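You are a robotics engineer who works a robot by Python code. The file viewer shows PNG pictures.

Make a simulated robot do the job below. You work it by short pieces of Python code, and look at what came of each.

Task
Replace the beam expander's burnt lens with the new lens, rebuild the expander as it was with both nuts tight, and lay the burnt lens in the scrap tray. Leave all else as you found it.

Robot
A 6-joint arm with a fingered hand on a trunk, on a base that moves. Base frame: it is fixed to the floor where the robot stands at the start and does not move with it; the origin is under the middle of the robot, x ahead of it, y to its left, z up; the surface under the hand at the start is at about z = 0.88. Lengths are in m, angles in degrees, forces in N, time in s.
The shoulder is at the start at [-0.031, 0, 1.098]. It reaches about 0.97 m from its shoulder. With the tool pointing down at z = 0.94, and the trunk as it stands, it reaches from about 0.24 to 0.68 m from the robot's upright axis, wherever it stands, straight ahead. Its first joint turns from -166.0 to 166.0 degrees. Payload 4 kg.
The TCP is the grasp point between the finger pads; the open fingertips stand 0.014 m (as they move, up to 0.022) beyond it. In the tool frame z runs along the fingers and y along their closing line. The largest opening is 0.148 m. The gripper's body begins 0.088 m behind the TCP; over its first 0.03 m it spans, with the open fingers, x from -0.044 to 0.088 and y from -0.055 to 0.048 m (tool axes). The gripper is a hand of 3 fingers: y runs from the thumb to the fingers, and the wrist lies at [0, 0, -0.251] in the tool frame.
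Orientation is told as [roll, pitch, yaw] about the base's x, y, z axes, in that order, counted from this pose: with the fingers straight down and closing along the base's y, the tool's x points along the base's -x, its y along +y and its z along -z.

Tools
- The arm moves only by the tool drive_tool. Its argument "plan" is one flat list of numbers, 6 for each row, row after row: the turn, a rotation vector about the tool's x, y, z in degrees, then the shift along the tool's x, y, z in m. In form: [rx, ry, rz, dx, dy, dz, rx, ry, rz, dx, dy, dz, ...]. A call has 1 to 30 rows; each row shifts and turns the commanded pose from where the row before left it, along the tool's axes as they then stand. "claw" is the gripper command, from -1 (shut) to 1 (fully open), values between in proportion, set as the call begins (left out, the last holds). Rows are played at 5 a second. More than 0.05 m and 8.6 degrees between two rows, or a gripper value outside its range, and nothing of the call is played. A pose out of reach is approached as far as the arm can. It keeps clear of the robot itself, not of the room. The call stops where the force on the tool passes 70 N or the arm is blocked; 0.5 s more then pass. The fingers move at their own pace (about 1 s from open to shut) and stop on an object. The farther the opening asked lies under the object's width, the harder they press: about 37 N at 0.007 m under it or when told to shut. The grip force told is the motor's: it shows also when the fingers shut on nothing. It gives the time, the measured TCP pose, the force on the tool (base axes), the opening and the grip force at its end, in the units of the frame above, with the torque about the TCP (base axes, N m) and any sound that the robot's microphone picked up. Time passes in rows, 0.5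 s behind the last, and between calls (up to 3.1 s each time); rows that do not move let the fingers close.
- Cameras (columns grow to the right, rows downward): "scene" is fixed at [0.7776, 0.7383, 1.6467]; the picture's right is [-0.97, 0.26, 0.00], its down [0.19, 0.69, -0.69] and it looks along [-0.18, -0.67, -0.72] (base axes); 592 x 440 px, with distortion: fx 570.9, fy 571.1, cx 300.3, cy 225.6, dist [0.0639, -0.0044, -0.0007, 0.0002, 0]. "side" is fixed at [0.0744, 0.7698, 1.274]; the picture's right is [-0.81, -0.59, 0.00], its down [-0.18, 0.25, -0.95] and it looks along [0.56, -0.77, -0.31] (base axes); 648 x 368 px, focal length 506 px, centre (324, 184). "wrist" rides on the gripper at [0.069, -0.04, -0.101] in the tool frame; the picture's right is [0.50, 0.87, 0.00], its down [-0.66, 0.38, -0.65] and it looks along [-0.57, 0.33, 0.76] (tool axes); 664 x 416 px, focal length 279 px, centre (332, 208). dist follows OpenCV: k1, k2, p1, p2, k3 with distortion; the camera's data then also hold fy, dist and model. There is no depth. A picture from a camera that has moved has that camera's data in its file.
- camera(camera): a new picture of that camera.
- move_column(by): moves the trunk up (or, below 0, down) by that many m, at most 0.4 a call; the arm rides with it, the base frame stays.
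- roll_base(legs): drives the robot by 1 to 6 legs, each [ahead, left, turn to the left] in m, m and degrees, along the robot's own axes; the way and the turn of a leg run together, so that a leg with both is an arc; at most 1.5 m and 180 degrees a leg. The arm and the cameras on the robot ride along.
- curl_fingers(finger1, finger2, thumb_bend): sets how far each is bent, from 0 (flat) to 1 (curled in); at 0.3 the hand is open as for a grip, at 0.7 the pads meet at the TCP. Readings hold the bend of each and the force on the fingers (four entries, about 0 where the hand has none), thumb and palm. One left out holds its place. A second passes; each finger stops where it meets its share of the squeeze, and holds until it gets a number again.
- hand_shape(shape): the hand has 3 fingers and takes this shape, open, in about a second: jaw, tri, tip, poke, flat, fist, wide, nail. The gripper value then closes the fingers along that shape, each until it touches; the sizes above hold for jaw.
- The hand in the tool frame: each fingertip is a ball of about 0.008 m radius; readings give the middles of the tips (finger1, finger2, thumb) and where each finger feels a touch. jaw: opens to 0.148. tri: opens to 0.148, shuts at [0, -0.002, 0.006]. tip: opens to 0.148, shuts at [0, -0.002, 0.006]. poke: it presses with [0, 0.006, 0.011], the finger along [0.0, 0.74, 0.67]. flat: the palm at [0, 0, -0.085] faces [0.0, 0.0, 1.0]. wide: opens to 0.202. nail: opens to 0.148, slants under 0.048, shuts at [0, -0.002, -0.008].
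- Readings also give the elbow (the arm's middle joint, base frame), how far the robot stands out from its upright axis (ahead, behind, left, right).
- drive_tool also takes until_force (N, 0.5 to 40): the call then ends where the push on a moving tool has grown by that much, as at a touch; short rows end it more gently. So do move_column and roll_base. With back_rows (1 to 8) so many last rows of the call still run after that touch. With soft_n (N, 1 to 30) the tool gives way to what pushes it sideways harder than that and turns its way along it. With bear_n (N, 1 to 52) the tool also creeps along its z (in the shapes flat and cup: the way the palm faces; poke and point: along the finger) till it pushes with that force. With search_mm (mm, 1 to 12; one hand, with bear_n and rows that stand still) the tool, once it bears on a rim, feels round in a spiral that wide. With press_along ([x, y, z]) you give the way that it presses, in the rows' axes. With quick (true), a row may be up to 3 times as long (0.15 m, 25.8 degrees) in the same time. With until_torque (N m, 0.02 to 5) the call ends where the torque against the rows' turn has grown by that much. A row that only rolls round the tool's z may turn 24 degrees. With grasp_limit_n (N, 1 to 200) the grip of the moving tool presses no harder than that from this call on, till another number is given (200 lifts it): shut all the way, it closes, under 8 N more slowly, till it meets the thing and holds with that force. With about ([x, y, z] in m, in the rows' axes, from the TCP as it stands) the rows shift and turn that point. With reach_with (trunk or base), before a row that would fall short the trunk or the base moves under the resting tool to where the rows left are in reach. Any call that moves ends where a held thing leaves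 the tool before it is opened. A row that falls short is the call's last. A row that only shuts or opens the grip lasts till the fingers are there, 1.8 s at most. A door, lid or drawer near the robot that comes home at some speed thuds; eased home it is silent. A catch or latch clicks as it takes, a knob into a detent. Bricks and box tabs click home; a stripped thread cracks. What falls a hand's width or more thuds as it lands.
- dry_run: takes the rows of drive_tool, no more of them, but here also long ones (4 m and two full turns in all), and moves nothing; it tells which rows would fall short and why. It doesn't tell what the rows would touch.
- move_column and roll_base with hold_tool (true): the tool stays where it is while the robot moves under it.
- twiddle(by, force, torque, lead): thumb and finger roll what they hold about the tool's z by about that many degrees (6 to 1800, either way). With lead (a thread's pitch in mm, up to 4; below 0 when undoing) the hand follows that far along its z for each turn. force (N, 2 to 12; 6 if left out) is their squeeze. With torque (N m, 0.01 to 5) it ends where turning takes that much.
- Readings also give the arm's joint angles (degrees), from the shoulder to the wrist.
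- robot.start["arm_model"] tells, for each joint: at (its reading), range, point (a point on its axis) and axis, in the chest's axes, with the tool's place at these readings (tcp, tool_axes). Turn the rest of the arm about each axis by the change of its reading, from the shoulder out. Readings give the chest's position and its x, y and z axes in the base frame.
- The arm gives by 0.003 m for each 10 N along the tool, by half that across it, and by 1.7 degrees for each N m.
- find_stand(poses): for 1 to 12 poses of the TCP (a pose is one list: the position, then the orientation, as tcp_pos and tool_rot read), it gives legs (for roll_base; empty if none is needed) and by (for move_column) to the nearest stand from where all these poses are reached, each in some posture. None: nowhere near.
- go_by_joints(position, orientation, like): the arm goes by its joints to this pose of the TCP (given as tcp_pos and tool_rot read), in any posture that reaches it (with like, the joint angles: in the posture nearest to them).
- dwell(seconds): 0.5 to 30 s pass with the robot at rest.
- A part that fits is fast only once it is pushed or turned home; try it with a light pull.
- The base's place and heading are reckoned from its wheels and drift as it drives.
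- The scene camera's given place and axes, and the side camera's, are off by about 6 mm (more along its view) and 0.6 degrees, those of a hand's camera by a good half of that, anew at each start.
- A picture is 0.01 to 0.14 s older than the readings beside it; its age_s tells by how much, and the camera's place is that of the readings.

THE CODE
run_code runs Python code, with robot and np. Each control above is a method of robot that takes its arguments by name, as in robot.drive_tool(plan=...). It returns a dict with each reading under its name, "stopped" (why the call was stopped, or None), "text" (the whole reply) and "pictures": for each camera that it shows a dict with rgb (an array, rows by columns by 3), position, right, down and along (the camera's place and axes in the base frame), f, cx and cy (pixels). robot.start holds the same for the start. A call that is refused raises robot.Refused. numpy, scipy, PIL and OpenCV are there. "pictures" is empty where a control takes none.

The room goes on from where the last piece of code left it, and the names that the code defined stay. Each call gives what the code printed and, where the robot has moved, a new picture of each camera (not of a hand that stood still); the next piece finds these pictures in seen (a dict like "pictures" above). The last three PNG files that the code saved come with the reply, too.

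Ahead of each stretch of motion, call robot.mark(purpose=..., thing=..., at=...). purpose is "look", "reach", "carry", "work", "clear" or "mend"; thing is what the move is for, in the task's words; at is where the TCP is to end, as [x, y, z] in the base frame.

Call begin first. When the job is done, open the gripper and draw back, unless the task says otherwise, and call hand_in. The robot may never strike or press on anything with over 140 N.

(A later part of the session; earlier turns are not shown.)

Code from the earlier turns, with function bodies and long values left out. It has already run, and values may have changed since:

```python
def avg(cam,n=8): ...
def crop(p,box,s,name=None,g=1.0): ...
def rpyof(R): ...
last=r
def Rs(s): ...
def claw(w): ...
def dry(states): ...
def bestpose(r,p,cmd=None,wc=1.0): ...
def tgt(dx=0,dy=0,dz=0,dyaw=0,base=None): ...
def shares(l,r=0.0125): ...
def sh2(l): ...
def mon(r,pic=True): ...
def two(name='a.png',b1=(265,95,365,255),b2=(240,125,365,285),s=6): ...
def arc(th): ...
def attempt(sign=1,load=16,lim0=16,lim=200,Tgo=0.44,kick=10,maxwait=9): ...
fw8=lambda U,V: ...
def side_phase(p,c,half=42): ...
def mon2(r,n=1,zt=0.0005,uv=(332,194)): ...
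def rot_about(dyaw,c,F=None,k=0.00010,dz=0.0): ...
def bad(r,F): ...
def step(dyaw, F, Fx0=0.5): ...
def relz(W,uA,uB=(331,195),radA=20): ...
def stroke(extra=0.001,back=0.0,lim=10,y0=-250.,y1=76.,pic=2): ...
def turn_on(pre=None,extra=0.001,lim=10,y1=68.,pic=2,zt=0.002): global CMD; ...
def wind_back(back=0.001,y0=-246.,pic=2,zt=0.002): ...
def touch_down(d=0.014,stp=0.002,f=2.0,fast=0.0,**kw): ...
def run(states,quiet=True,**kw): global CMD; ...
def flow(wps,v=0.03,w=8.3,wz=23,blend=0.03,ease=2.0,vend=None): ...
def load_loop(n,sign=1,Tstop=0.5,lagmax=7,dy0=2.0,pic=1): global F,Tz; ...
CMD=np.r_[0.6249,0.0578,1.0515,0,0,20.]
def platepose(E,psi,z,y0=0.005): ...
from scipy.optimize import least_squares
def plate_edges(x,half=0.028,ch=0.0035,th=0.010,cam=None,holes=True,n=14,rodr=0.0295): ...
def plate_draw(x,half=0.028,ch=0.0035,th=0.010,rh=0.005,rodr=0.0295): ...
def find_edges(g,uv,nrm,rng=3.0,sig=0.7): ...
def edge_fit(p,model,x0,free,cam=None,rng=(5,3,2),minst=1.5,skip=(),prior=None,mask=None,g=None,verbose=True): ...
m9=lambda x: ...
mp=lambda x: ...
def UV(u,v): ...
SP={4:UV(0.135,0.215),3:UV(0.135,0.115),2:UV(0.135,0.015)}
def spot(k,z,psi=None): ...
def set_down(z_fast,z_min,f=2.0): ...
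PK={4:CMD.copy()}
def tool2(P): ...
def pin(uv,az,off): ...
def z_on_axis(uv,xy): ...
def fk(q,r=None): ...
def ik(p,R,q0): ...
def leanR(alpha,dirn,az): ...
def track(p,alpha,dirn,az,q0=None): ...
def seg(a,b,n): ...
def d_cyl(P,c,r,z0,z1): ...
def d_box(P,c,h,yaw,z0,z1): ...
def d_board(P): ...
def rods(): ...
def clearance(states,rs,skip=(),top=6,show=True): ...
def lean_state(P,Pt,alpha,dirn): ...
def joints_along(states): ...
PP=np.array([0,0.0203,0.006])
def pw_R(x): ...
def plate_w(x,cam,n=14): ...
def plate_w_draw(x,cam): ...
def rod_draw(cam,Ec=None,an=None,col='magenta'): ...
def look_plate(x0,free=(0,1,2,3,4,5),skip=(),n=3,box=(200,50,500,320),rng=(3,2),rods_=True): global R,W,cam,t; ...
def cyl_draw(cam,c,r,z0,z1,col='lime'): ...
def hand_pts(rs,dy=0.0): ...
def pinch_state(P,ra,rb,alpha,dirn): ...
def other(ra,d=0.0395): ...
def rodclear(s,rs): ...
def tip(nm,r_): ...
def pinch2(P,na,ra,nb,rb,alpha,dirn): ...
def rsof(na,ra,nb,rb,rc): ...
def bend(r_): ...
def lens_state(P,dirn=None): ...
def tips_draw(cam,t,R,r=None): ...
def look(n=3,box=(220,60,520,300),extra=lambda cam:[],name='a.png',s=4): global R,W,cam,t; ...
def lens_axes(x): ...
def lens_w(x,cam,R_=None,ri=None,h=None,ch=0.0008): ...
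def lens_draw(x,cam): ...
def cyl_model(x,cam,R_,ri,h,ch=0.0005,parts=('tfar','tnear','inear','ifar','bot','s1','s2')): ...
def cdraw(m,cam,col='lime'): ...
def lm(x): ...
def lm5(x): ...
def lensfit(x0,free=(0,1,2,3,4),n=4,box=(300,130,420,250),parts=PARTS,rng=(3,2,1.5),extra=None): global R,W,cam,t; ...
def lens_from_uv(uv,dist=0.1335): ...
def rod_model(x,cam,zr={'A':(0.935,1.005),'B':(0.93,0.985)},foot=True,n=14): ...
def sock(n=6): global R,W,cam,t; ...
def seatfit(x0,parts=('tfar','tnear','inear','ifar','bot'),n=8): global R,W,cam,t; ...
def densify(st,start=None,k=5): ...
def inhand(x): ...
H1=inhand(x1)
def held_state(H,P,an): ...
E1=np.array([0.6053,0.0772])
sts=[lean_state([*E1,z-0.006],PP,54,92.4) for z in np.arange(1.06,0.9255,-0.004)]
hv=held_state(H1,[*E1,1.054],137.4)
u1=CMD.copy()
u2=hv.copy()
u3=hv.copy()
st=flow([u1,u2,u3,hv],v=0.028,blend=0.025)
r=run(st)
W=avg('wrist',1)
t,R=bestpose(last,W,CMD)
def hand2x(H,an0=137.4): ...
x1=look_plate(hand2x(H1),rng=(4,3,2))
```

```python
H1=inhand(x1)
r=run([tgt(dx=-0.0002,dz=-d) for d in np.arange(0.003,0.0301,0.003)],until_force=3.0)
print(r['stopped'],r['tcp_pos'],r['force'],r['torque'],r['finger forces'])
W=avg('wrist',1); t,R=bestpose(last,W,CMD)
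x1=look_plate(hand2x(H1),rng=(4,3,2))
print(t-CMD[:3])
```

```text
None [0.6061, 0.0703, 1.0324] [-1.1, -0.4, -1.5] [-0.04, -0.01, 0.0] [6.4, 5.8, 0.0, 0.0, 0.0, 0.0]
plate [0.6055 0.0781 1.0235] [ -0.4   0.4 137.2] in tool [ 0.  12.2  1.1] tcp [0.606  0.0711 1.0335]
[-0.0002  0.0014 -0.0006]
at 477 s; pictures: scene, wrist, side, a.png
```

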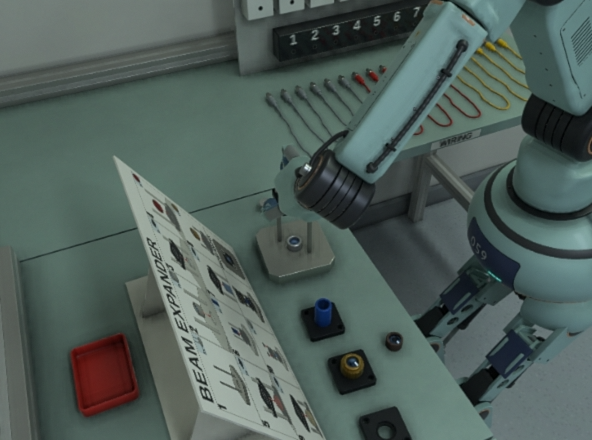

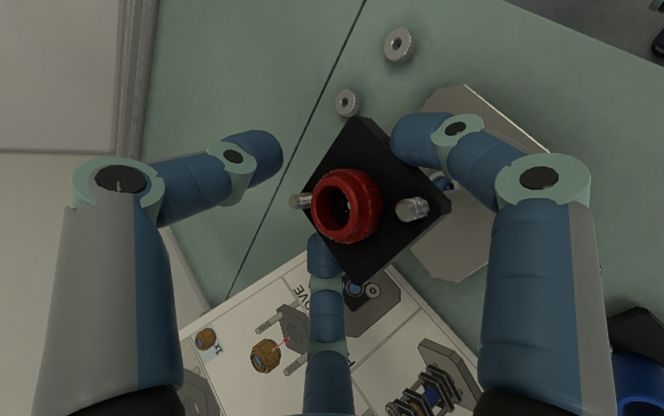

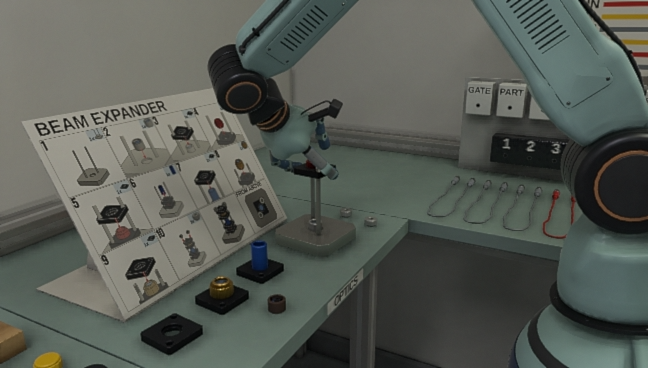

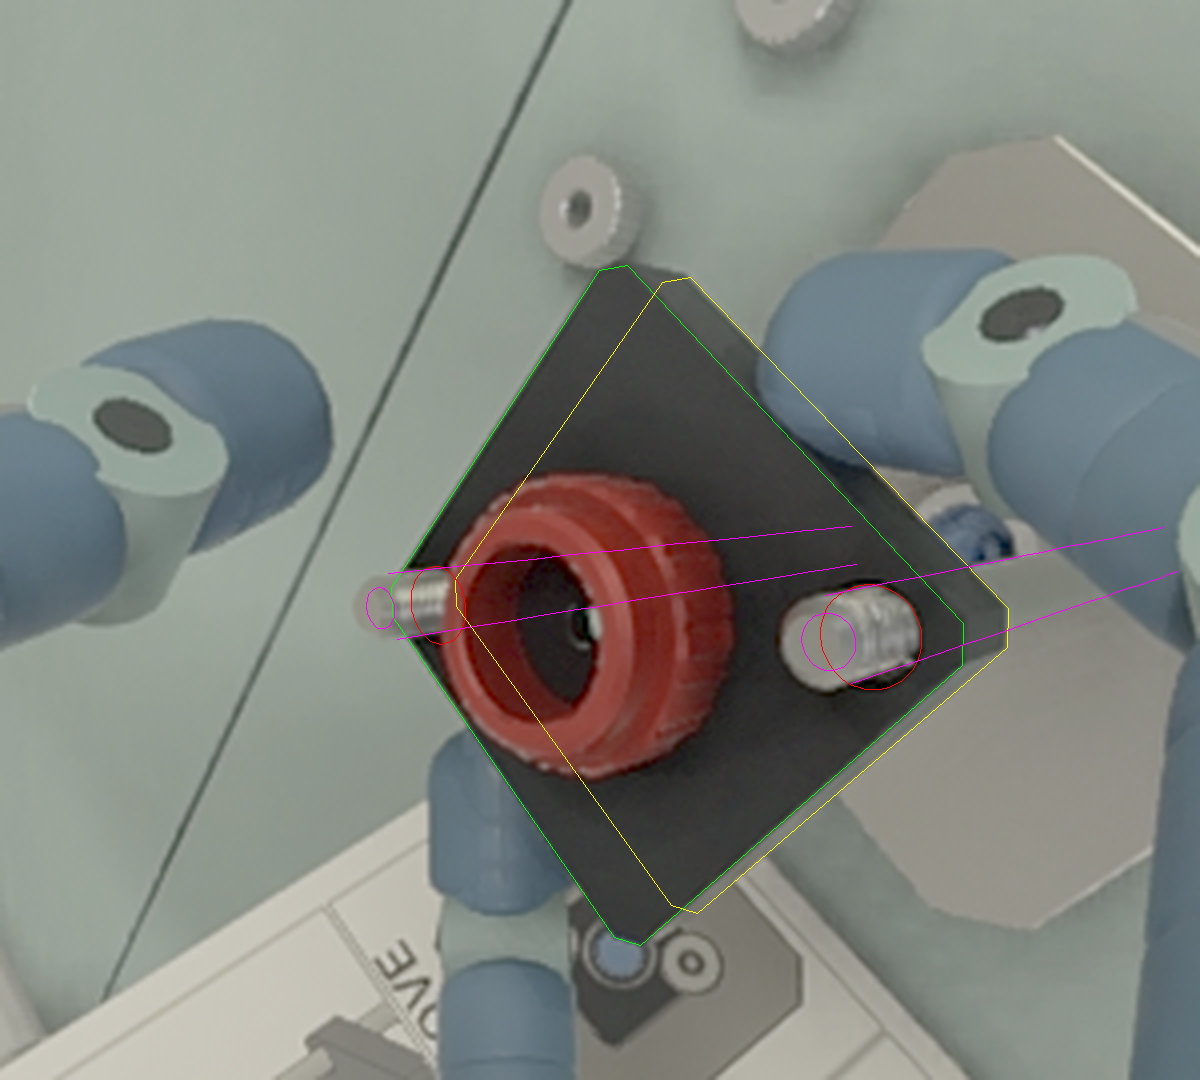

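```python
def about_pt(s,Pt,drpy,dp=(0,0,0)):
    P=s[:3]+Rs(s)@Pt; s2=s.copy(); s2[3:]+=drpy; s2[:3]=P-Rs(s2)@Pt+np.array(dp); return s2
s1=tgt(dx=-0.0004,dy=-0.0005,dz=-0.012)
s2=about_pt(s1,np.array([0,0.017,0.0056]),np.array([-1.5,0,0]),(0,0,-0.068))
r=run(flow([s1,s2],v=0.012,blend=0.005),until_force=3.5)
print(r['stopped'],r['tcp_pos'],r['force'],r['torque'],r['finger forces'])
W=avg('wrist',1); t,R=bestpose(last,W,CMD)
x1=look_plate(hand2x(H1),rng=(4,3,2))
print(t-CMD[:3])
D=avg('side',4); crop(D,(250,120,370,250),8,'b.png',0.7)
S=avg('scene',4); crop(S,(250,160,370,280),8,'c.png',0.7)
```

```text
None [0.6049, 0.0694, 0.9527] [0.1, 1.0, -1.7] [-0.02, 0.0, -0.01] [6.1, 6.1, 0.0, 0.0, 0.1, 0.0]
plate [0.605  0.077  0.9429] [ -4.4  -0.8 137.3] in tool [-0.3 12.7  1.6] tcp [0.6052 0.0704 0.9538]
[-0.0005  0.0007 -0.0004]
at 487 s; pictures: scene, wrist, side, a.png, b.png, c.png
```

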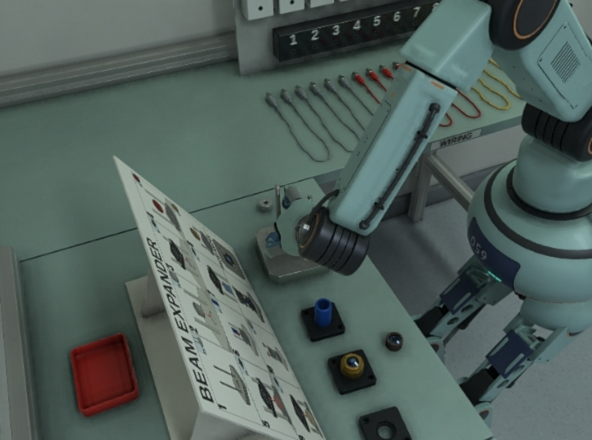

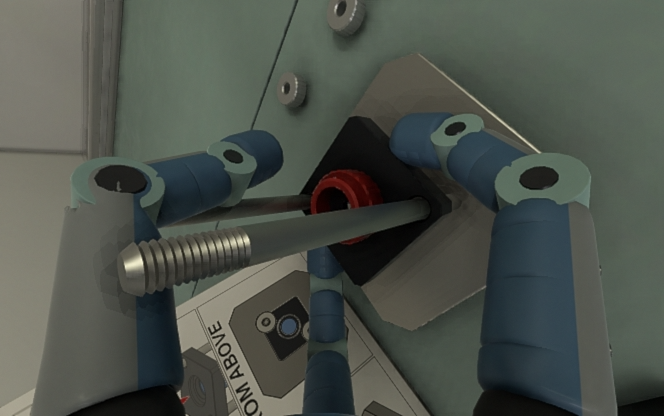

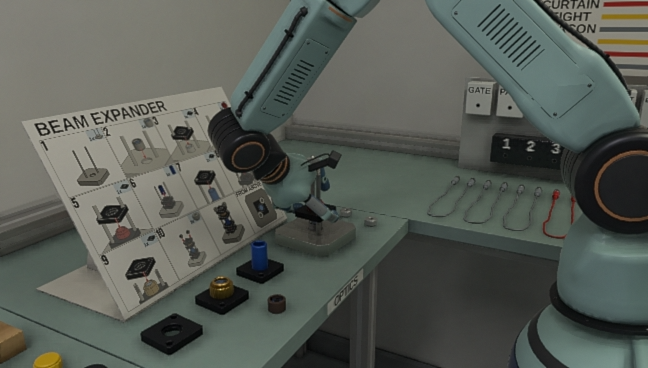

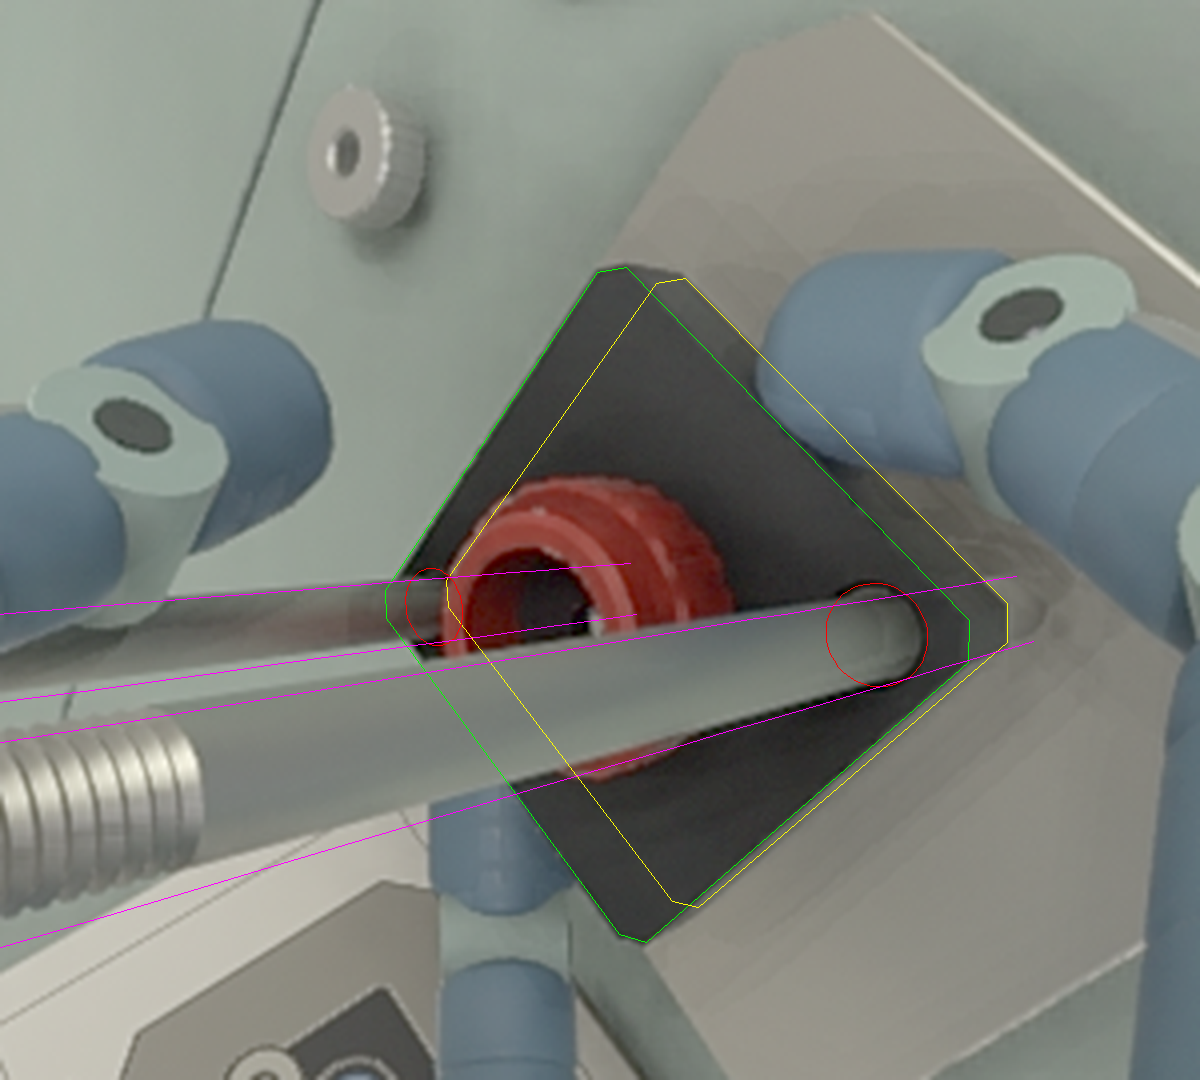

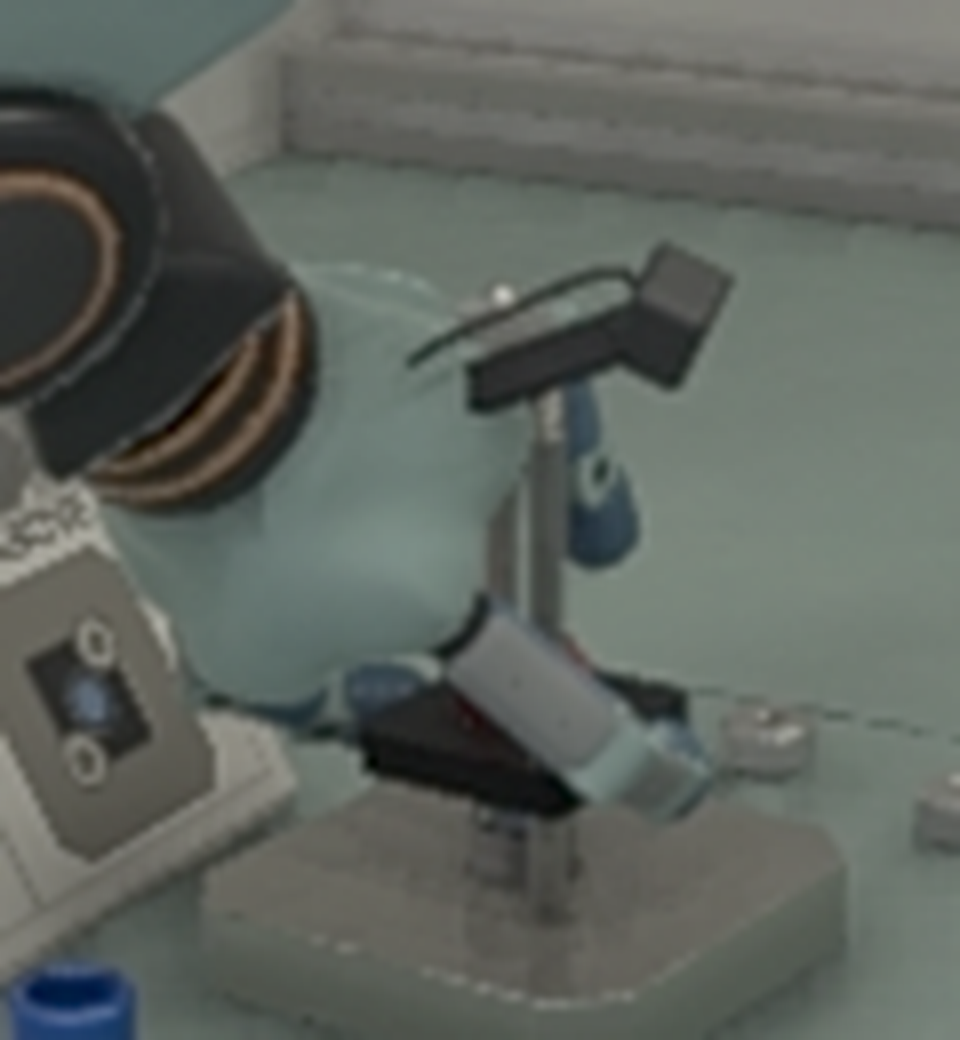

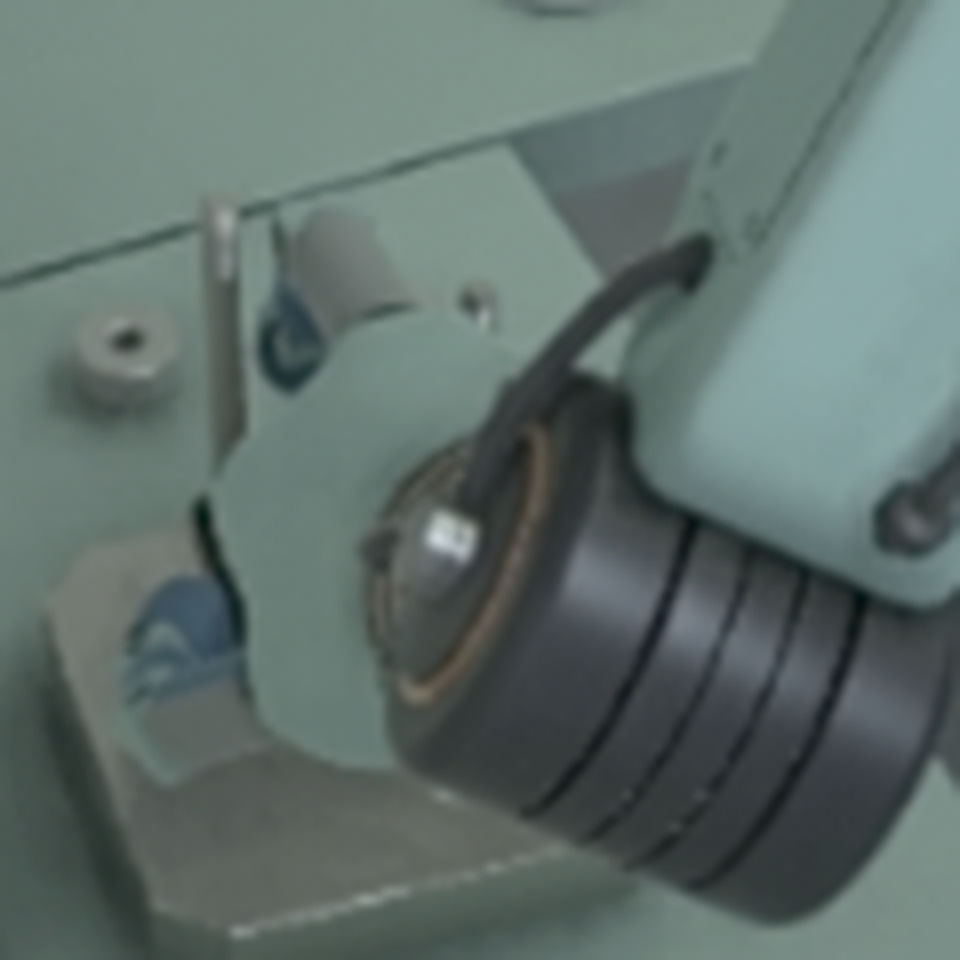

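```python
z0=CMD[2]
r=run([tgt(dy=0.0003,dz=-d) for d in (0.004,0.008,0.011,0.013,0.0145,0.016,0.0175,0.019,0.0205)],until_force=3.0)
print(r['stopped'],r['tcp_pos'],r['force'],r['torque'],r['finger forces'],CMD[2]-z0)
W=avg('wrist',1); t,R=bestpose(last,W,CMD)
x1=look_plate(hand2x(H1),rng=(4,3,2))
print(t-CMD[:3])
D=avg('side',4); crop(D,(270,170,360,250),11,'b.png',0.7)
```

```text
None [0.6045, 0.0708, 0.9339] [0.2, -0.3, 0.5] [0.02, -0.01, 0.01] [6.0, 6.4, 0.0, 0.0, 0.0, 0.0] -0.020499999999999963
plate [0.6048 0.0773 0.9258] [  0.1   0.4 136.9] in tool [-0.3 10.8  0.6] tcp [0.6049 0.071  0.9347]
[-0.0008  0.0011  0.0009]
at 494 s; pictures: scene, wrist, side, a.png, b.png
```

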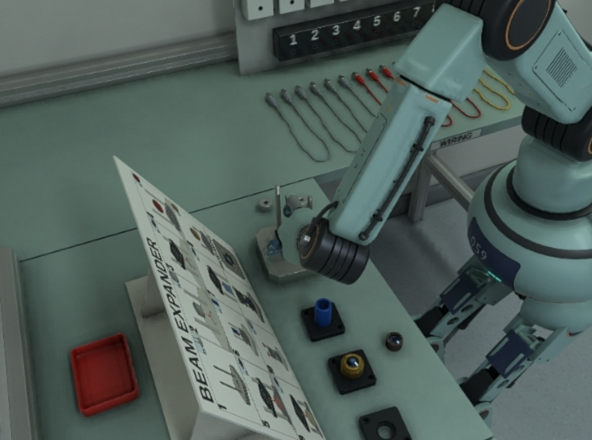

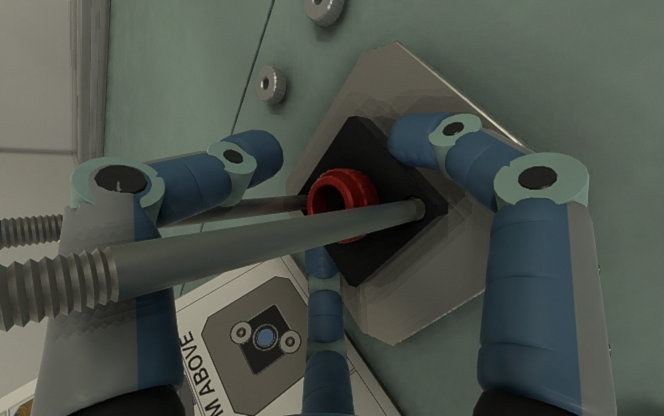

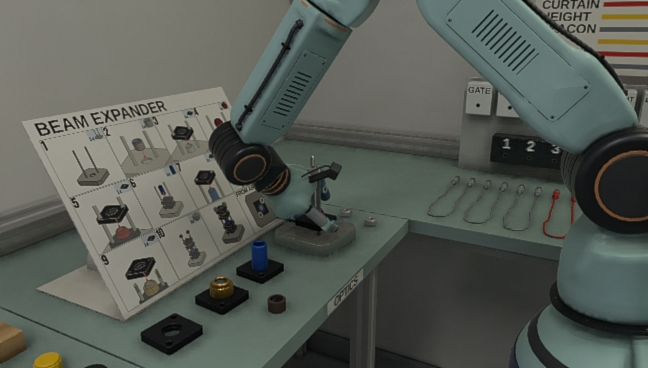

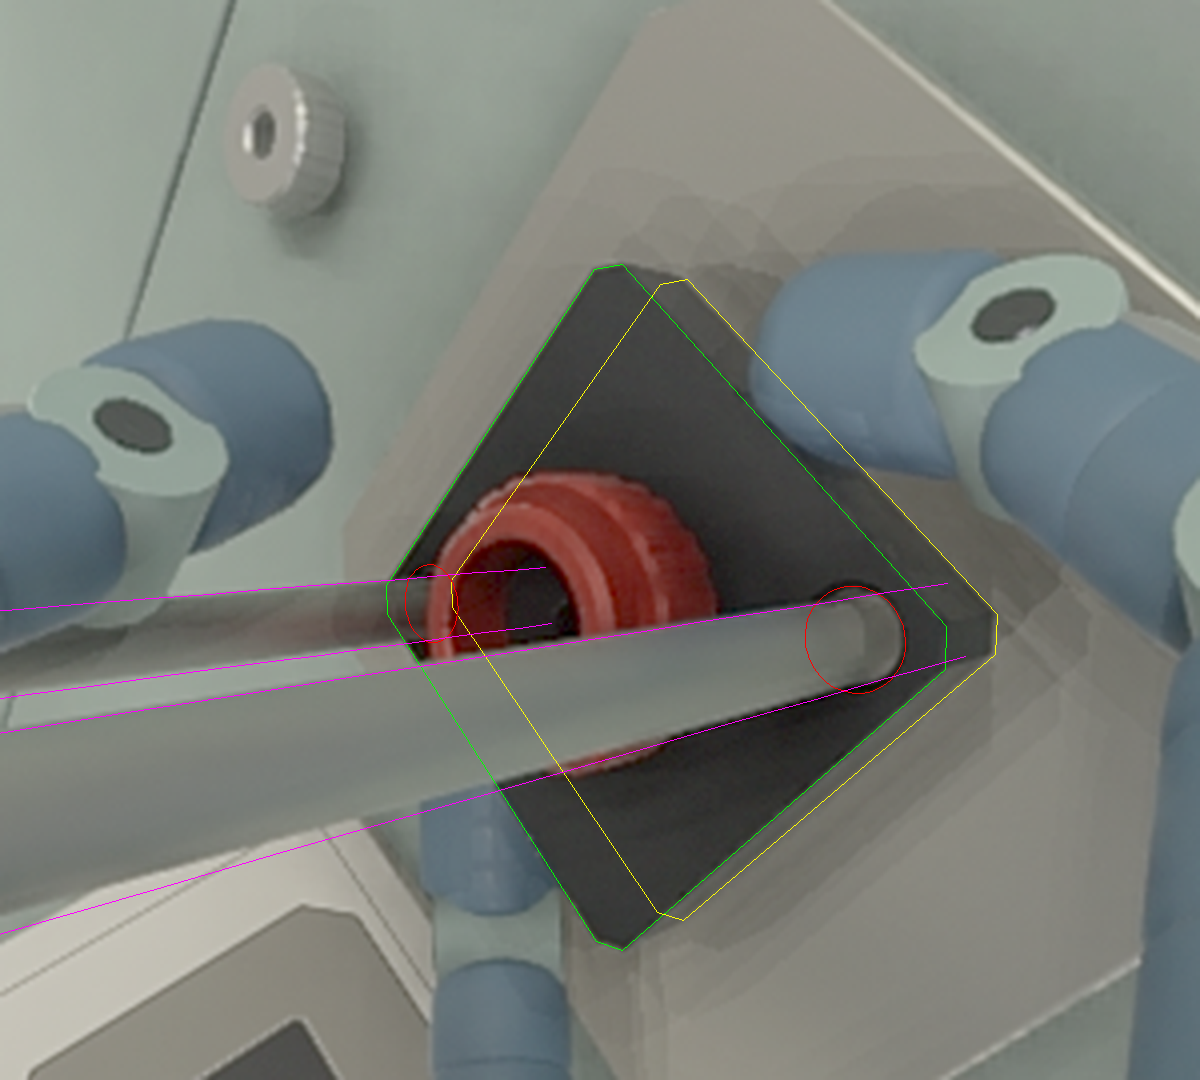

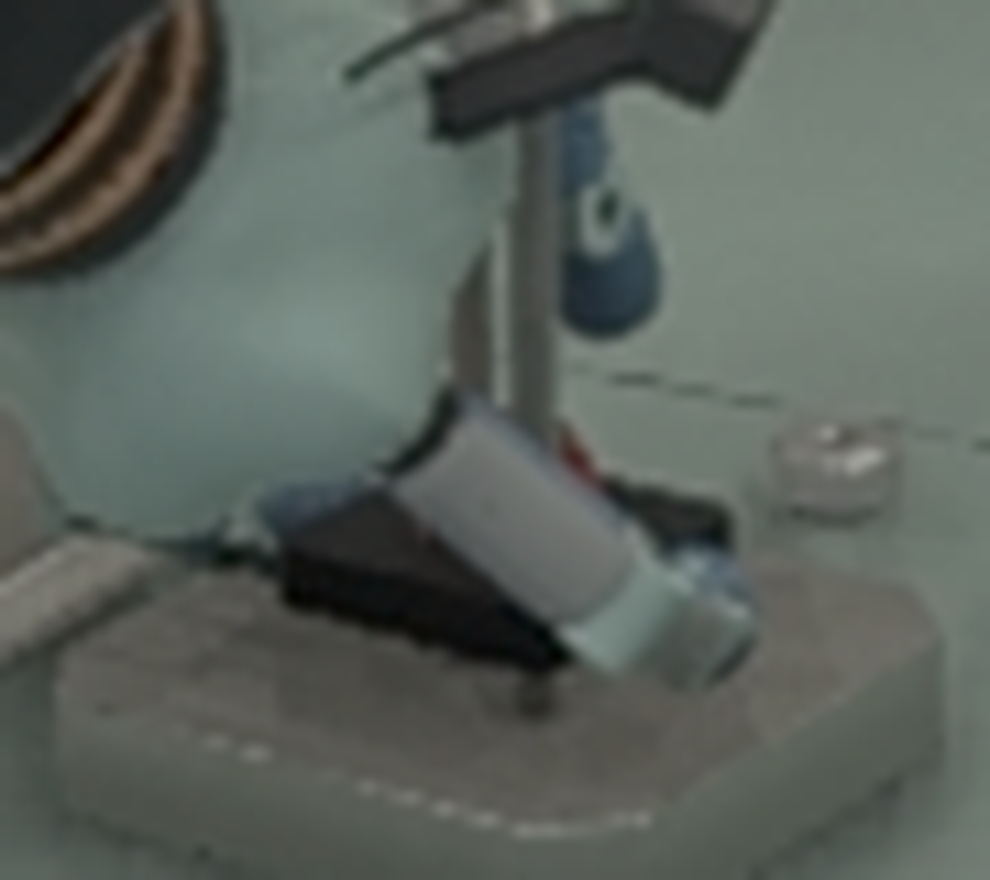

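```python
robot.mark(purpose='clear',thing='first plate with the red cell',at=[float(CMD[0]),float(CMD[1]),1.078])
sts=[tgt(),tgt(),tgt(dz=0.0015),tgt(dz=0.005),tgt(dz=0.012)]+[tgt(dz=d) for d in np.linspace(0.025,0.135,7)]+[tgt(dz=0.144)]
clearance(sts,[0.045]*3,skip=('newlens','p1','red'))
r=run(sts,claw=claw(0.074))
print(r['stopped'],r['tcp_pos'],r['force'],r['width'],r['joint angles'])
D=avg('side',6); crop(D,(270,170,360,250),11,'b.png',0.7)
S=avg('scene',6); crop(S,(250,195,340,285),11,'c.png',0.7)
```

```text
[('f2-base', np.float64(0.0), 0), ('f1-base', np.float64(0.9), 0), ('palm-rodB', np.float64(3.7), 0), ('th-rodA', np.float64(5.3), 0), ('f1-rodB', np.float64(8.5), 0), ('th-rodB', np.float64(8.9), 0)]
None [0.6054, 0.0717, 1.0779] [-0.4, -0.5, 0.2] 0.0746 [-12.6, 18.1, 0.0, 101.1, -50.4, 80.7, -49.7]
at 498 s; pictures: scene, wrist, side, b.png, c.png
```

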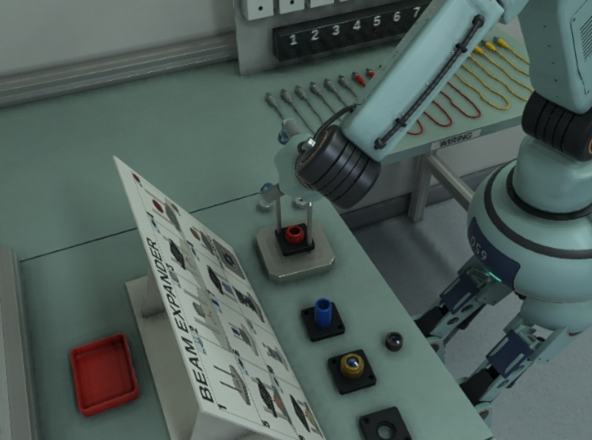

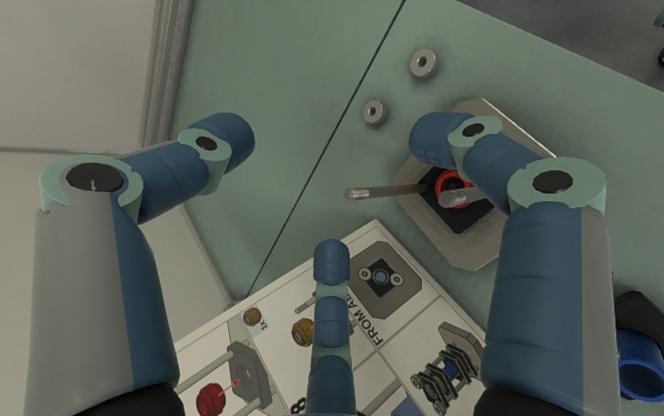

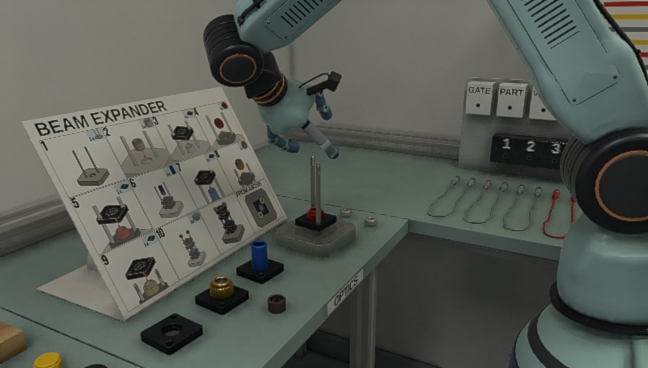

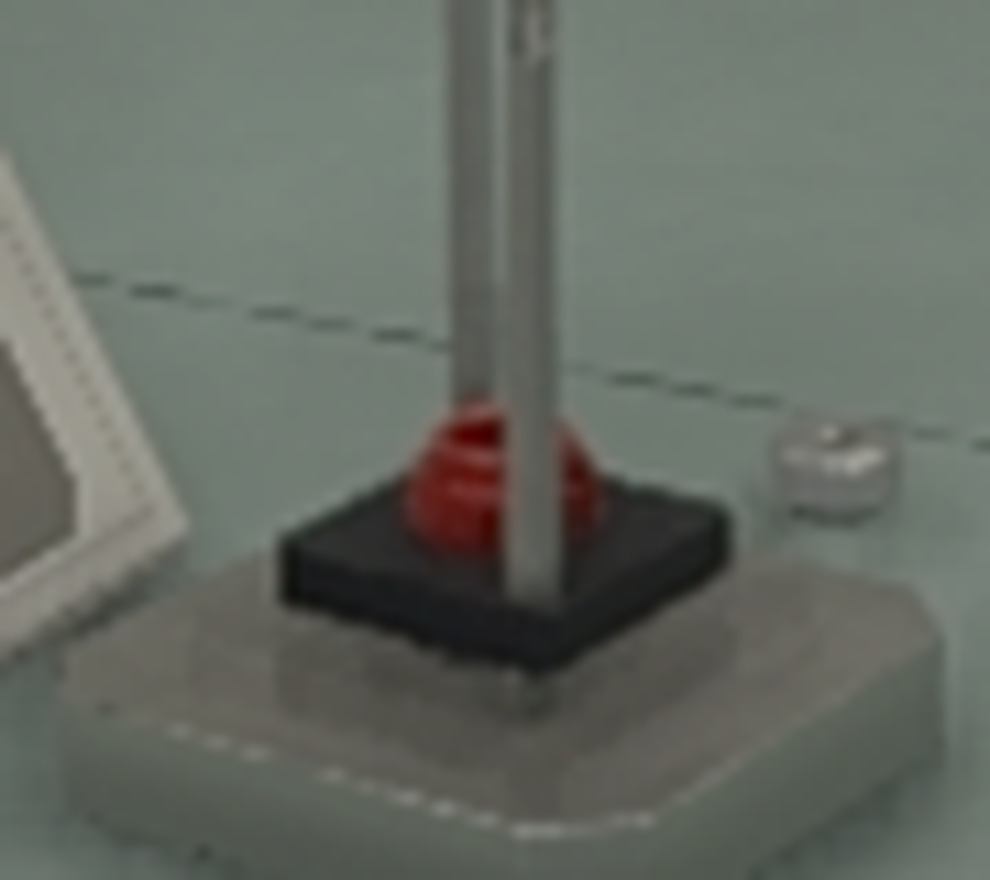

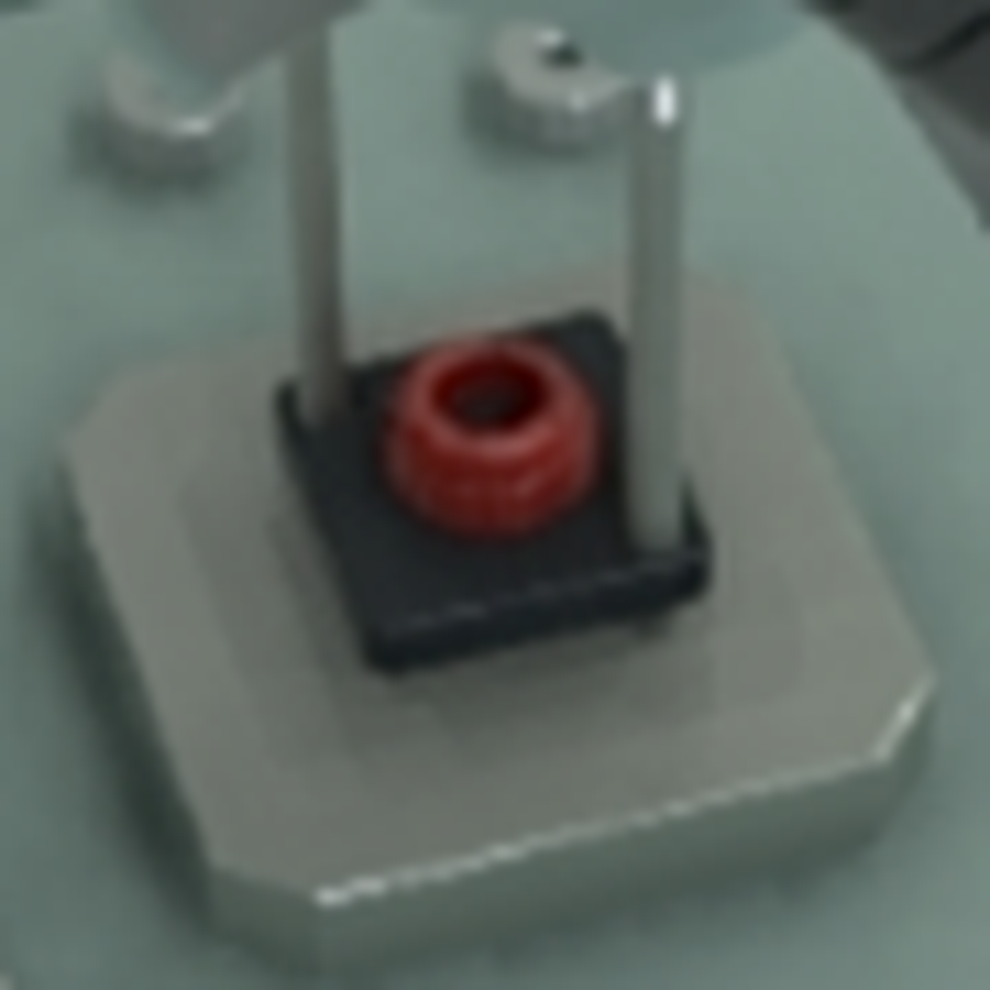

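```python
g=PK[2].copy(); g[2]=0.8955
pre=g.copy(); pre[2]=0.918
m1=np.r_[0.601,0.15,1.075,-28,0,-18]
m2=g.copy(); m2[2]=0.99; m2[1]-=0.004
st=flow([m1,m2,pre],v=0.035,blend=0.03)
print(len(st)); print(np.round(np.array(st),3))
clearance(densify(st),[0.05]*3,skip=('newlens','p1','red'))
dry(st)
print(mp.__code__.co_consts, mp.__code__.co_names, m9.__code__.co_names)
```

```text
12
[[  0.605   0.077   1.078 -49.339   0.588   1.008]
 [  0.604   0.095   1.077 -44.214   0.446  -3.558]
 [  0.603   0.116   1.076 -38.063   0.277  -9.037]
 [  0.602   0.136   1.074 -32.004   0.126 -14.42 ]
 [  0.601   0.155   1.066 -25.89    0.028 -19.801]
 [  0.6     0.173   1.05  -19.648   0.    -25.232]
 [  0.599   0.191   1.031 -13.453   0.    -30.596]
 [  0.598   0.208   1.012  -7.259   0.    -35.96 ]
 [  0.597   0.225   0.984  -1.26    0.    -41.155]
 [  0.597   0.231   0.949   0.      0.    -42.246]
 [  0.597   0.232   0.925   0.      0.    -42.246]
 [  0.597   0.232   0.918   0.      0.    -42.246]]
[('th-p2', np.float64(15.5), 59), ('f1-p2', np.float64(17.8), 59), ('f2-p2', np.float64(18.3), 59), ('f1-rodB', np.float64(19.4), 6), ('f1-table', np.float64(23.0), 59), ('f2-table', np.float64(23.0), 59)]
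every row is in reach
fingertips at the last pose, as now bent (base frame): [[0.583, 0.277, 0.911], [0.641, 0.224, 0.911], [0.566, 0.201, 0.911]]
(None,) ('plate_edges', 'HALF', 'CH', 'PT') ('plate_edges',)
at 498 s; pictures: scene, wrist, side
```

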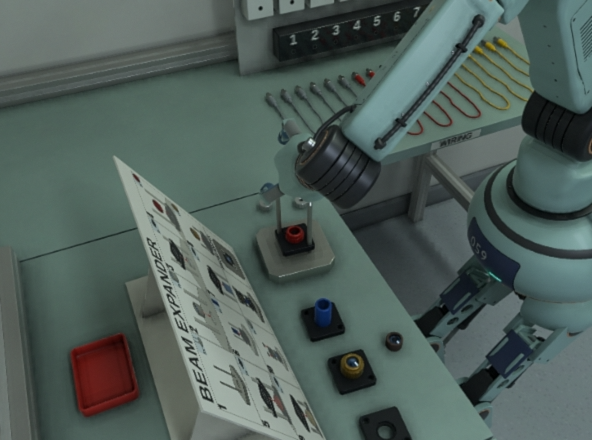

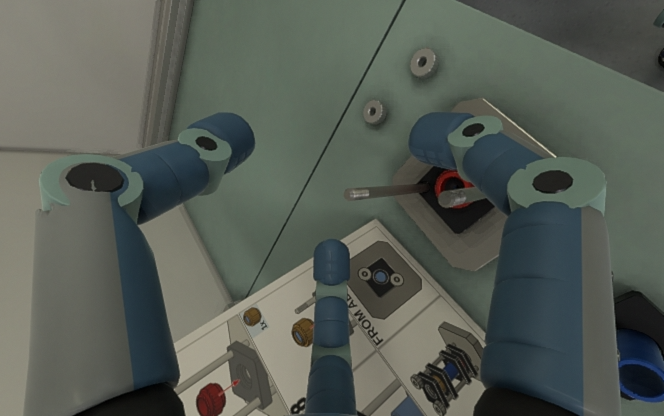

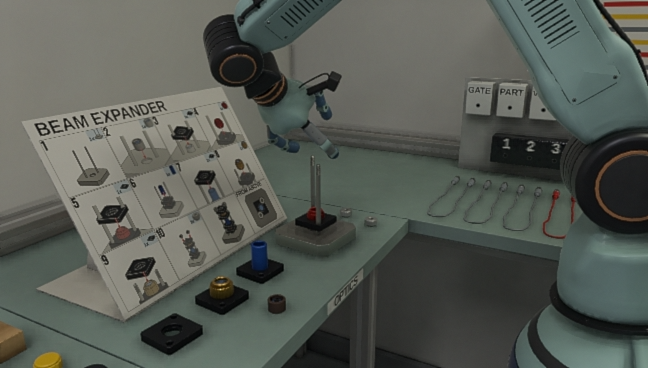

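```python
robot.mark(purpose='reach',thing='second plate with the blue tube',at=[float(v) for v in g[:3]])
r=run(st,claw=claw(0.084))
print(r['stopped'],r['tcp_pos'],r['force'],r['width'],r['joint angles'])
x2=look_plate([*SP[2][:2],0.892,0,0,137.9],free=(0,1,2,5),rods_=False,rng=(5,3,2))
print(t-CMD[:3])
```

```text
None [0.5972, 0.2343, 0.9158] [0.2, 0.9, 0.1] 0.0836 [-8.6, 22.6, 0.0, 106.5, -2.2, 42.4, -28.9]
plate [0.5993 0.2342 0.8925] [  0.    0.  137.2] in tool [-1.4  2.  24.6] tcp [0.597  0.2337 0.9171]
[-0.0001  0.0013 -0.0009]
at 500 s; pictures: scene, wrist, side, a.png
```

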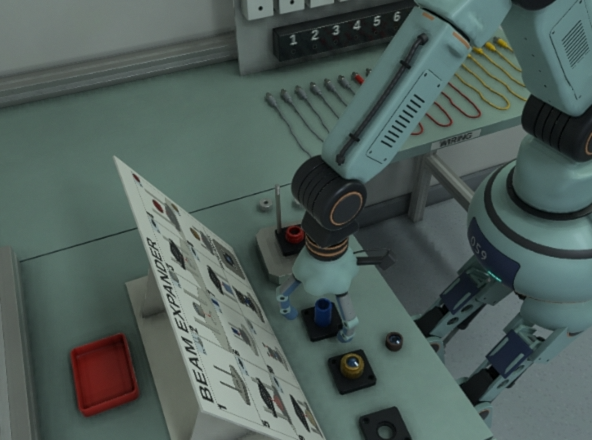

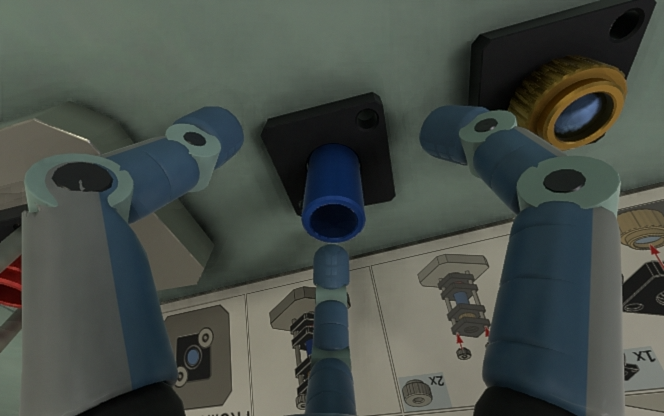

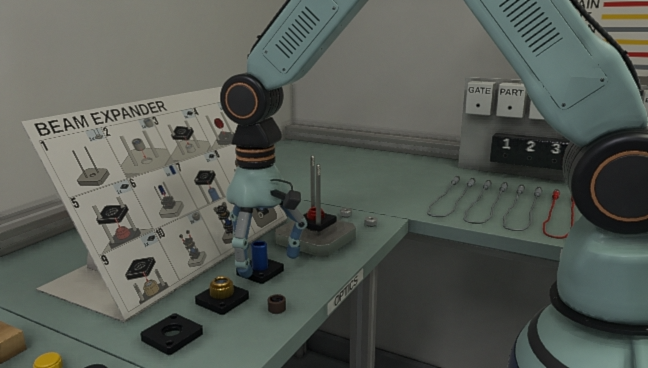

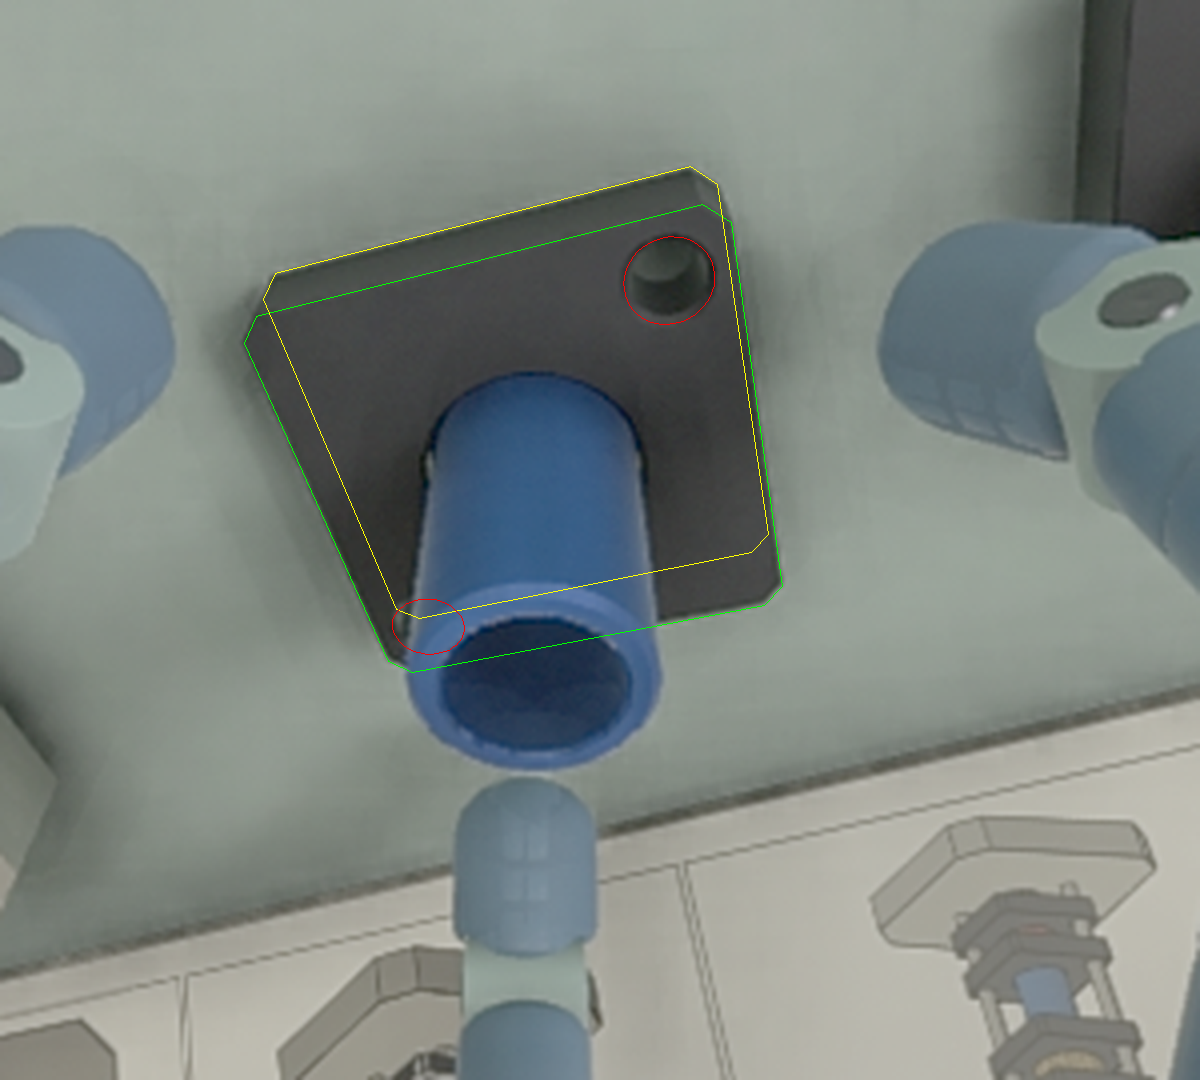

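```python
def to_plate(x,want=(0,0.0042),lo=0.0045):
    """states that centre the open hand on a plate that lies on the bench and end with the tips on the bench"""
    d=R.T@(np.array(x[:3])-t); sh=R@np.array([d[0]-want[0],d[1]-want[1],0])
    dyaw=(x[5]-180)-rpyof(R)[2]
    a=tgt(dx=sh[0],dy=sh[1],dyaw=dyaw); sts=[]
    for dz in (0.006,0.012,d[2]-0.008,d[2]-0.0055,d[2]-0.004,d[2]-0.003,d[2]-0.002,d[2]-0.001):
        s=a.copy(); s[2]-=dz; sts.append(s)
    return sts
r=run(to_plate(x2),until_force=2.0)
print(r['stopped'],r['tcp_pos'],r['force'],r['finger forces'],r.get('touch'))
x2=look_plate(x2,free=(0,1,2,5),rods_=False,rng=(4,3,2))
```

```text
resynced [  0.5966   0.2299   0.8944   0.       0.     -42.7108]
stopped in row 8: the force on the tool changed by as much as was asked; the commanded pose now lies on the row's line, as far along as the tool got [0.5955, 0.2311, 0.8944] [-0.3, -0.4, 1.3] [0.6, 0.1, 0.0, 0.0, 0.0, 0.0] [[0.0432, 0.0269, 0.0146], None, None]
plate [0.5998 0.2339 0.8909] [  0.    0.  137.3] in tool [-0.3  4.8  4.3] tcp [0.5964 0.2306 0.8952]
at 503 s; pictures: scene, wrist, side, a.png
```

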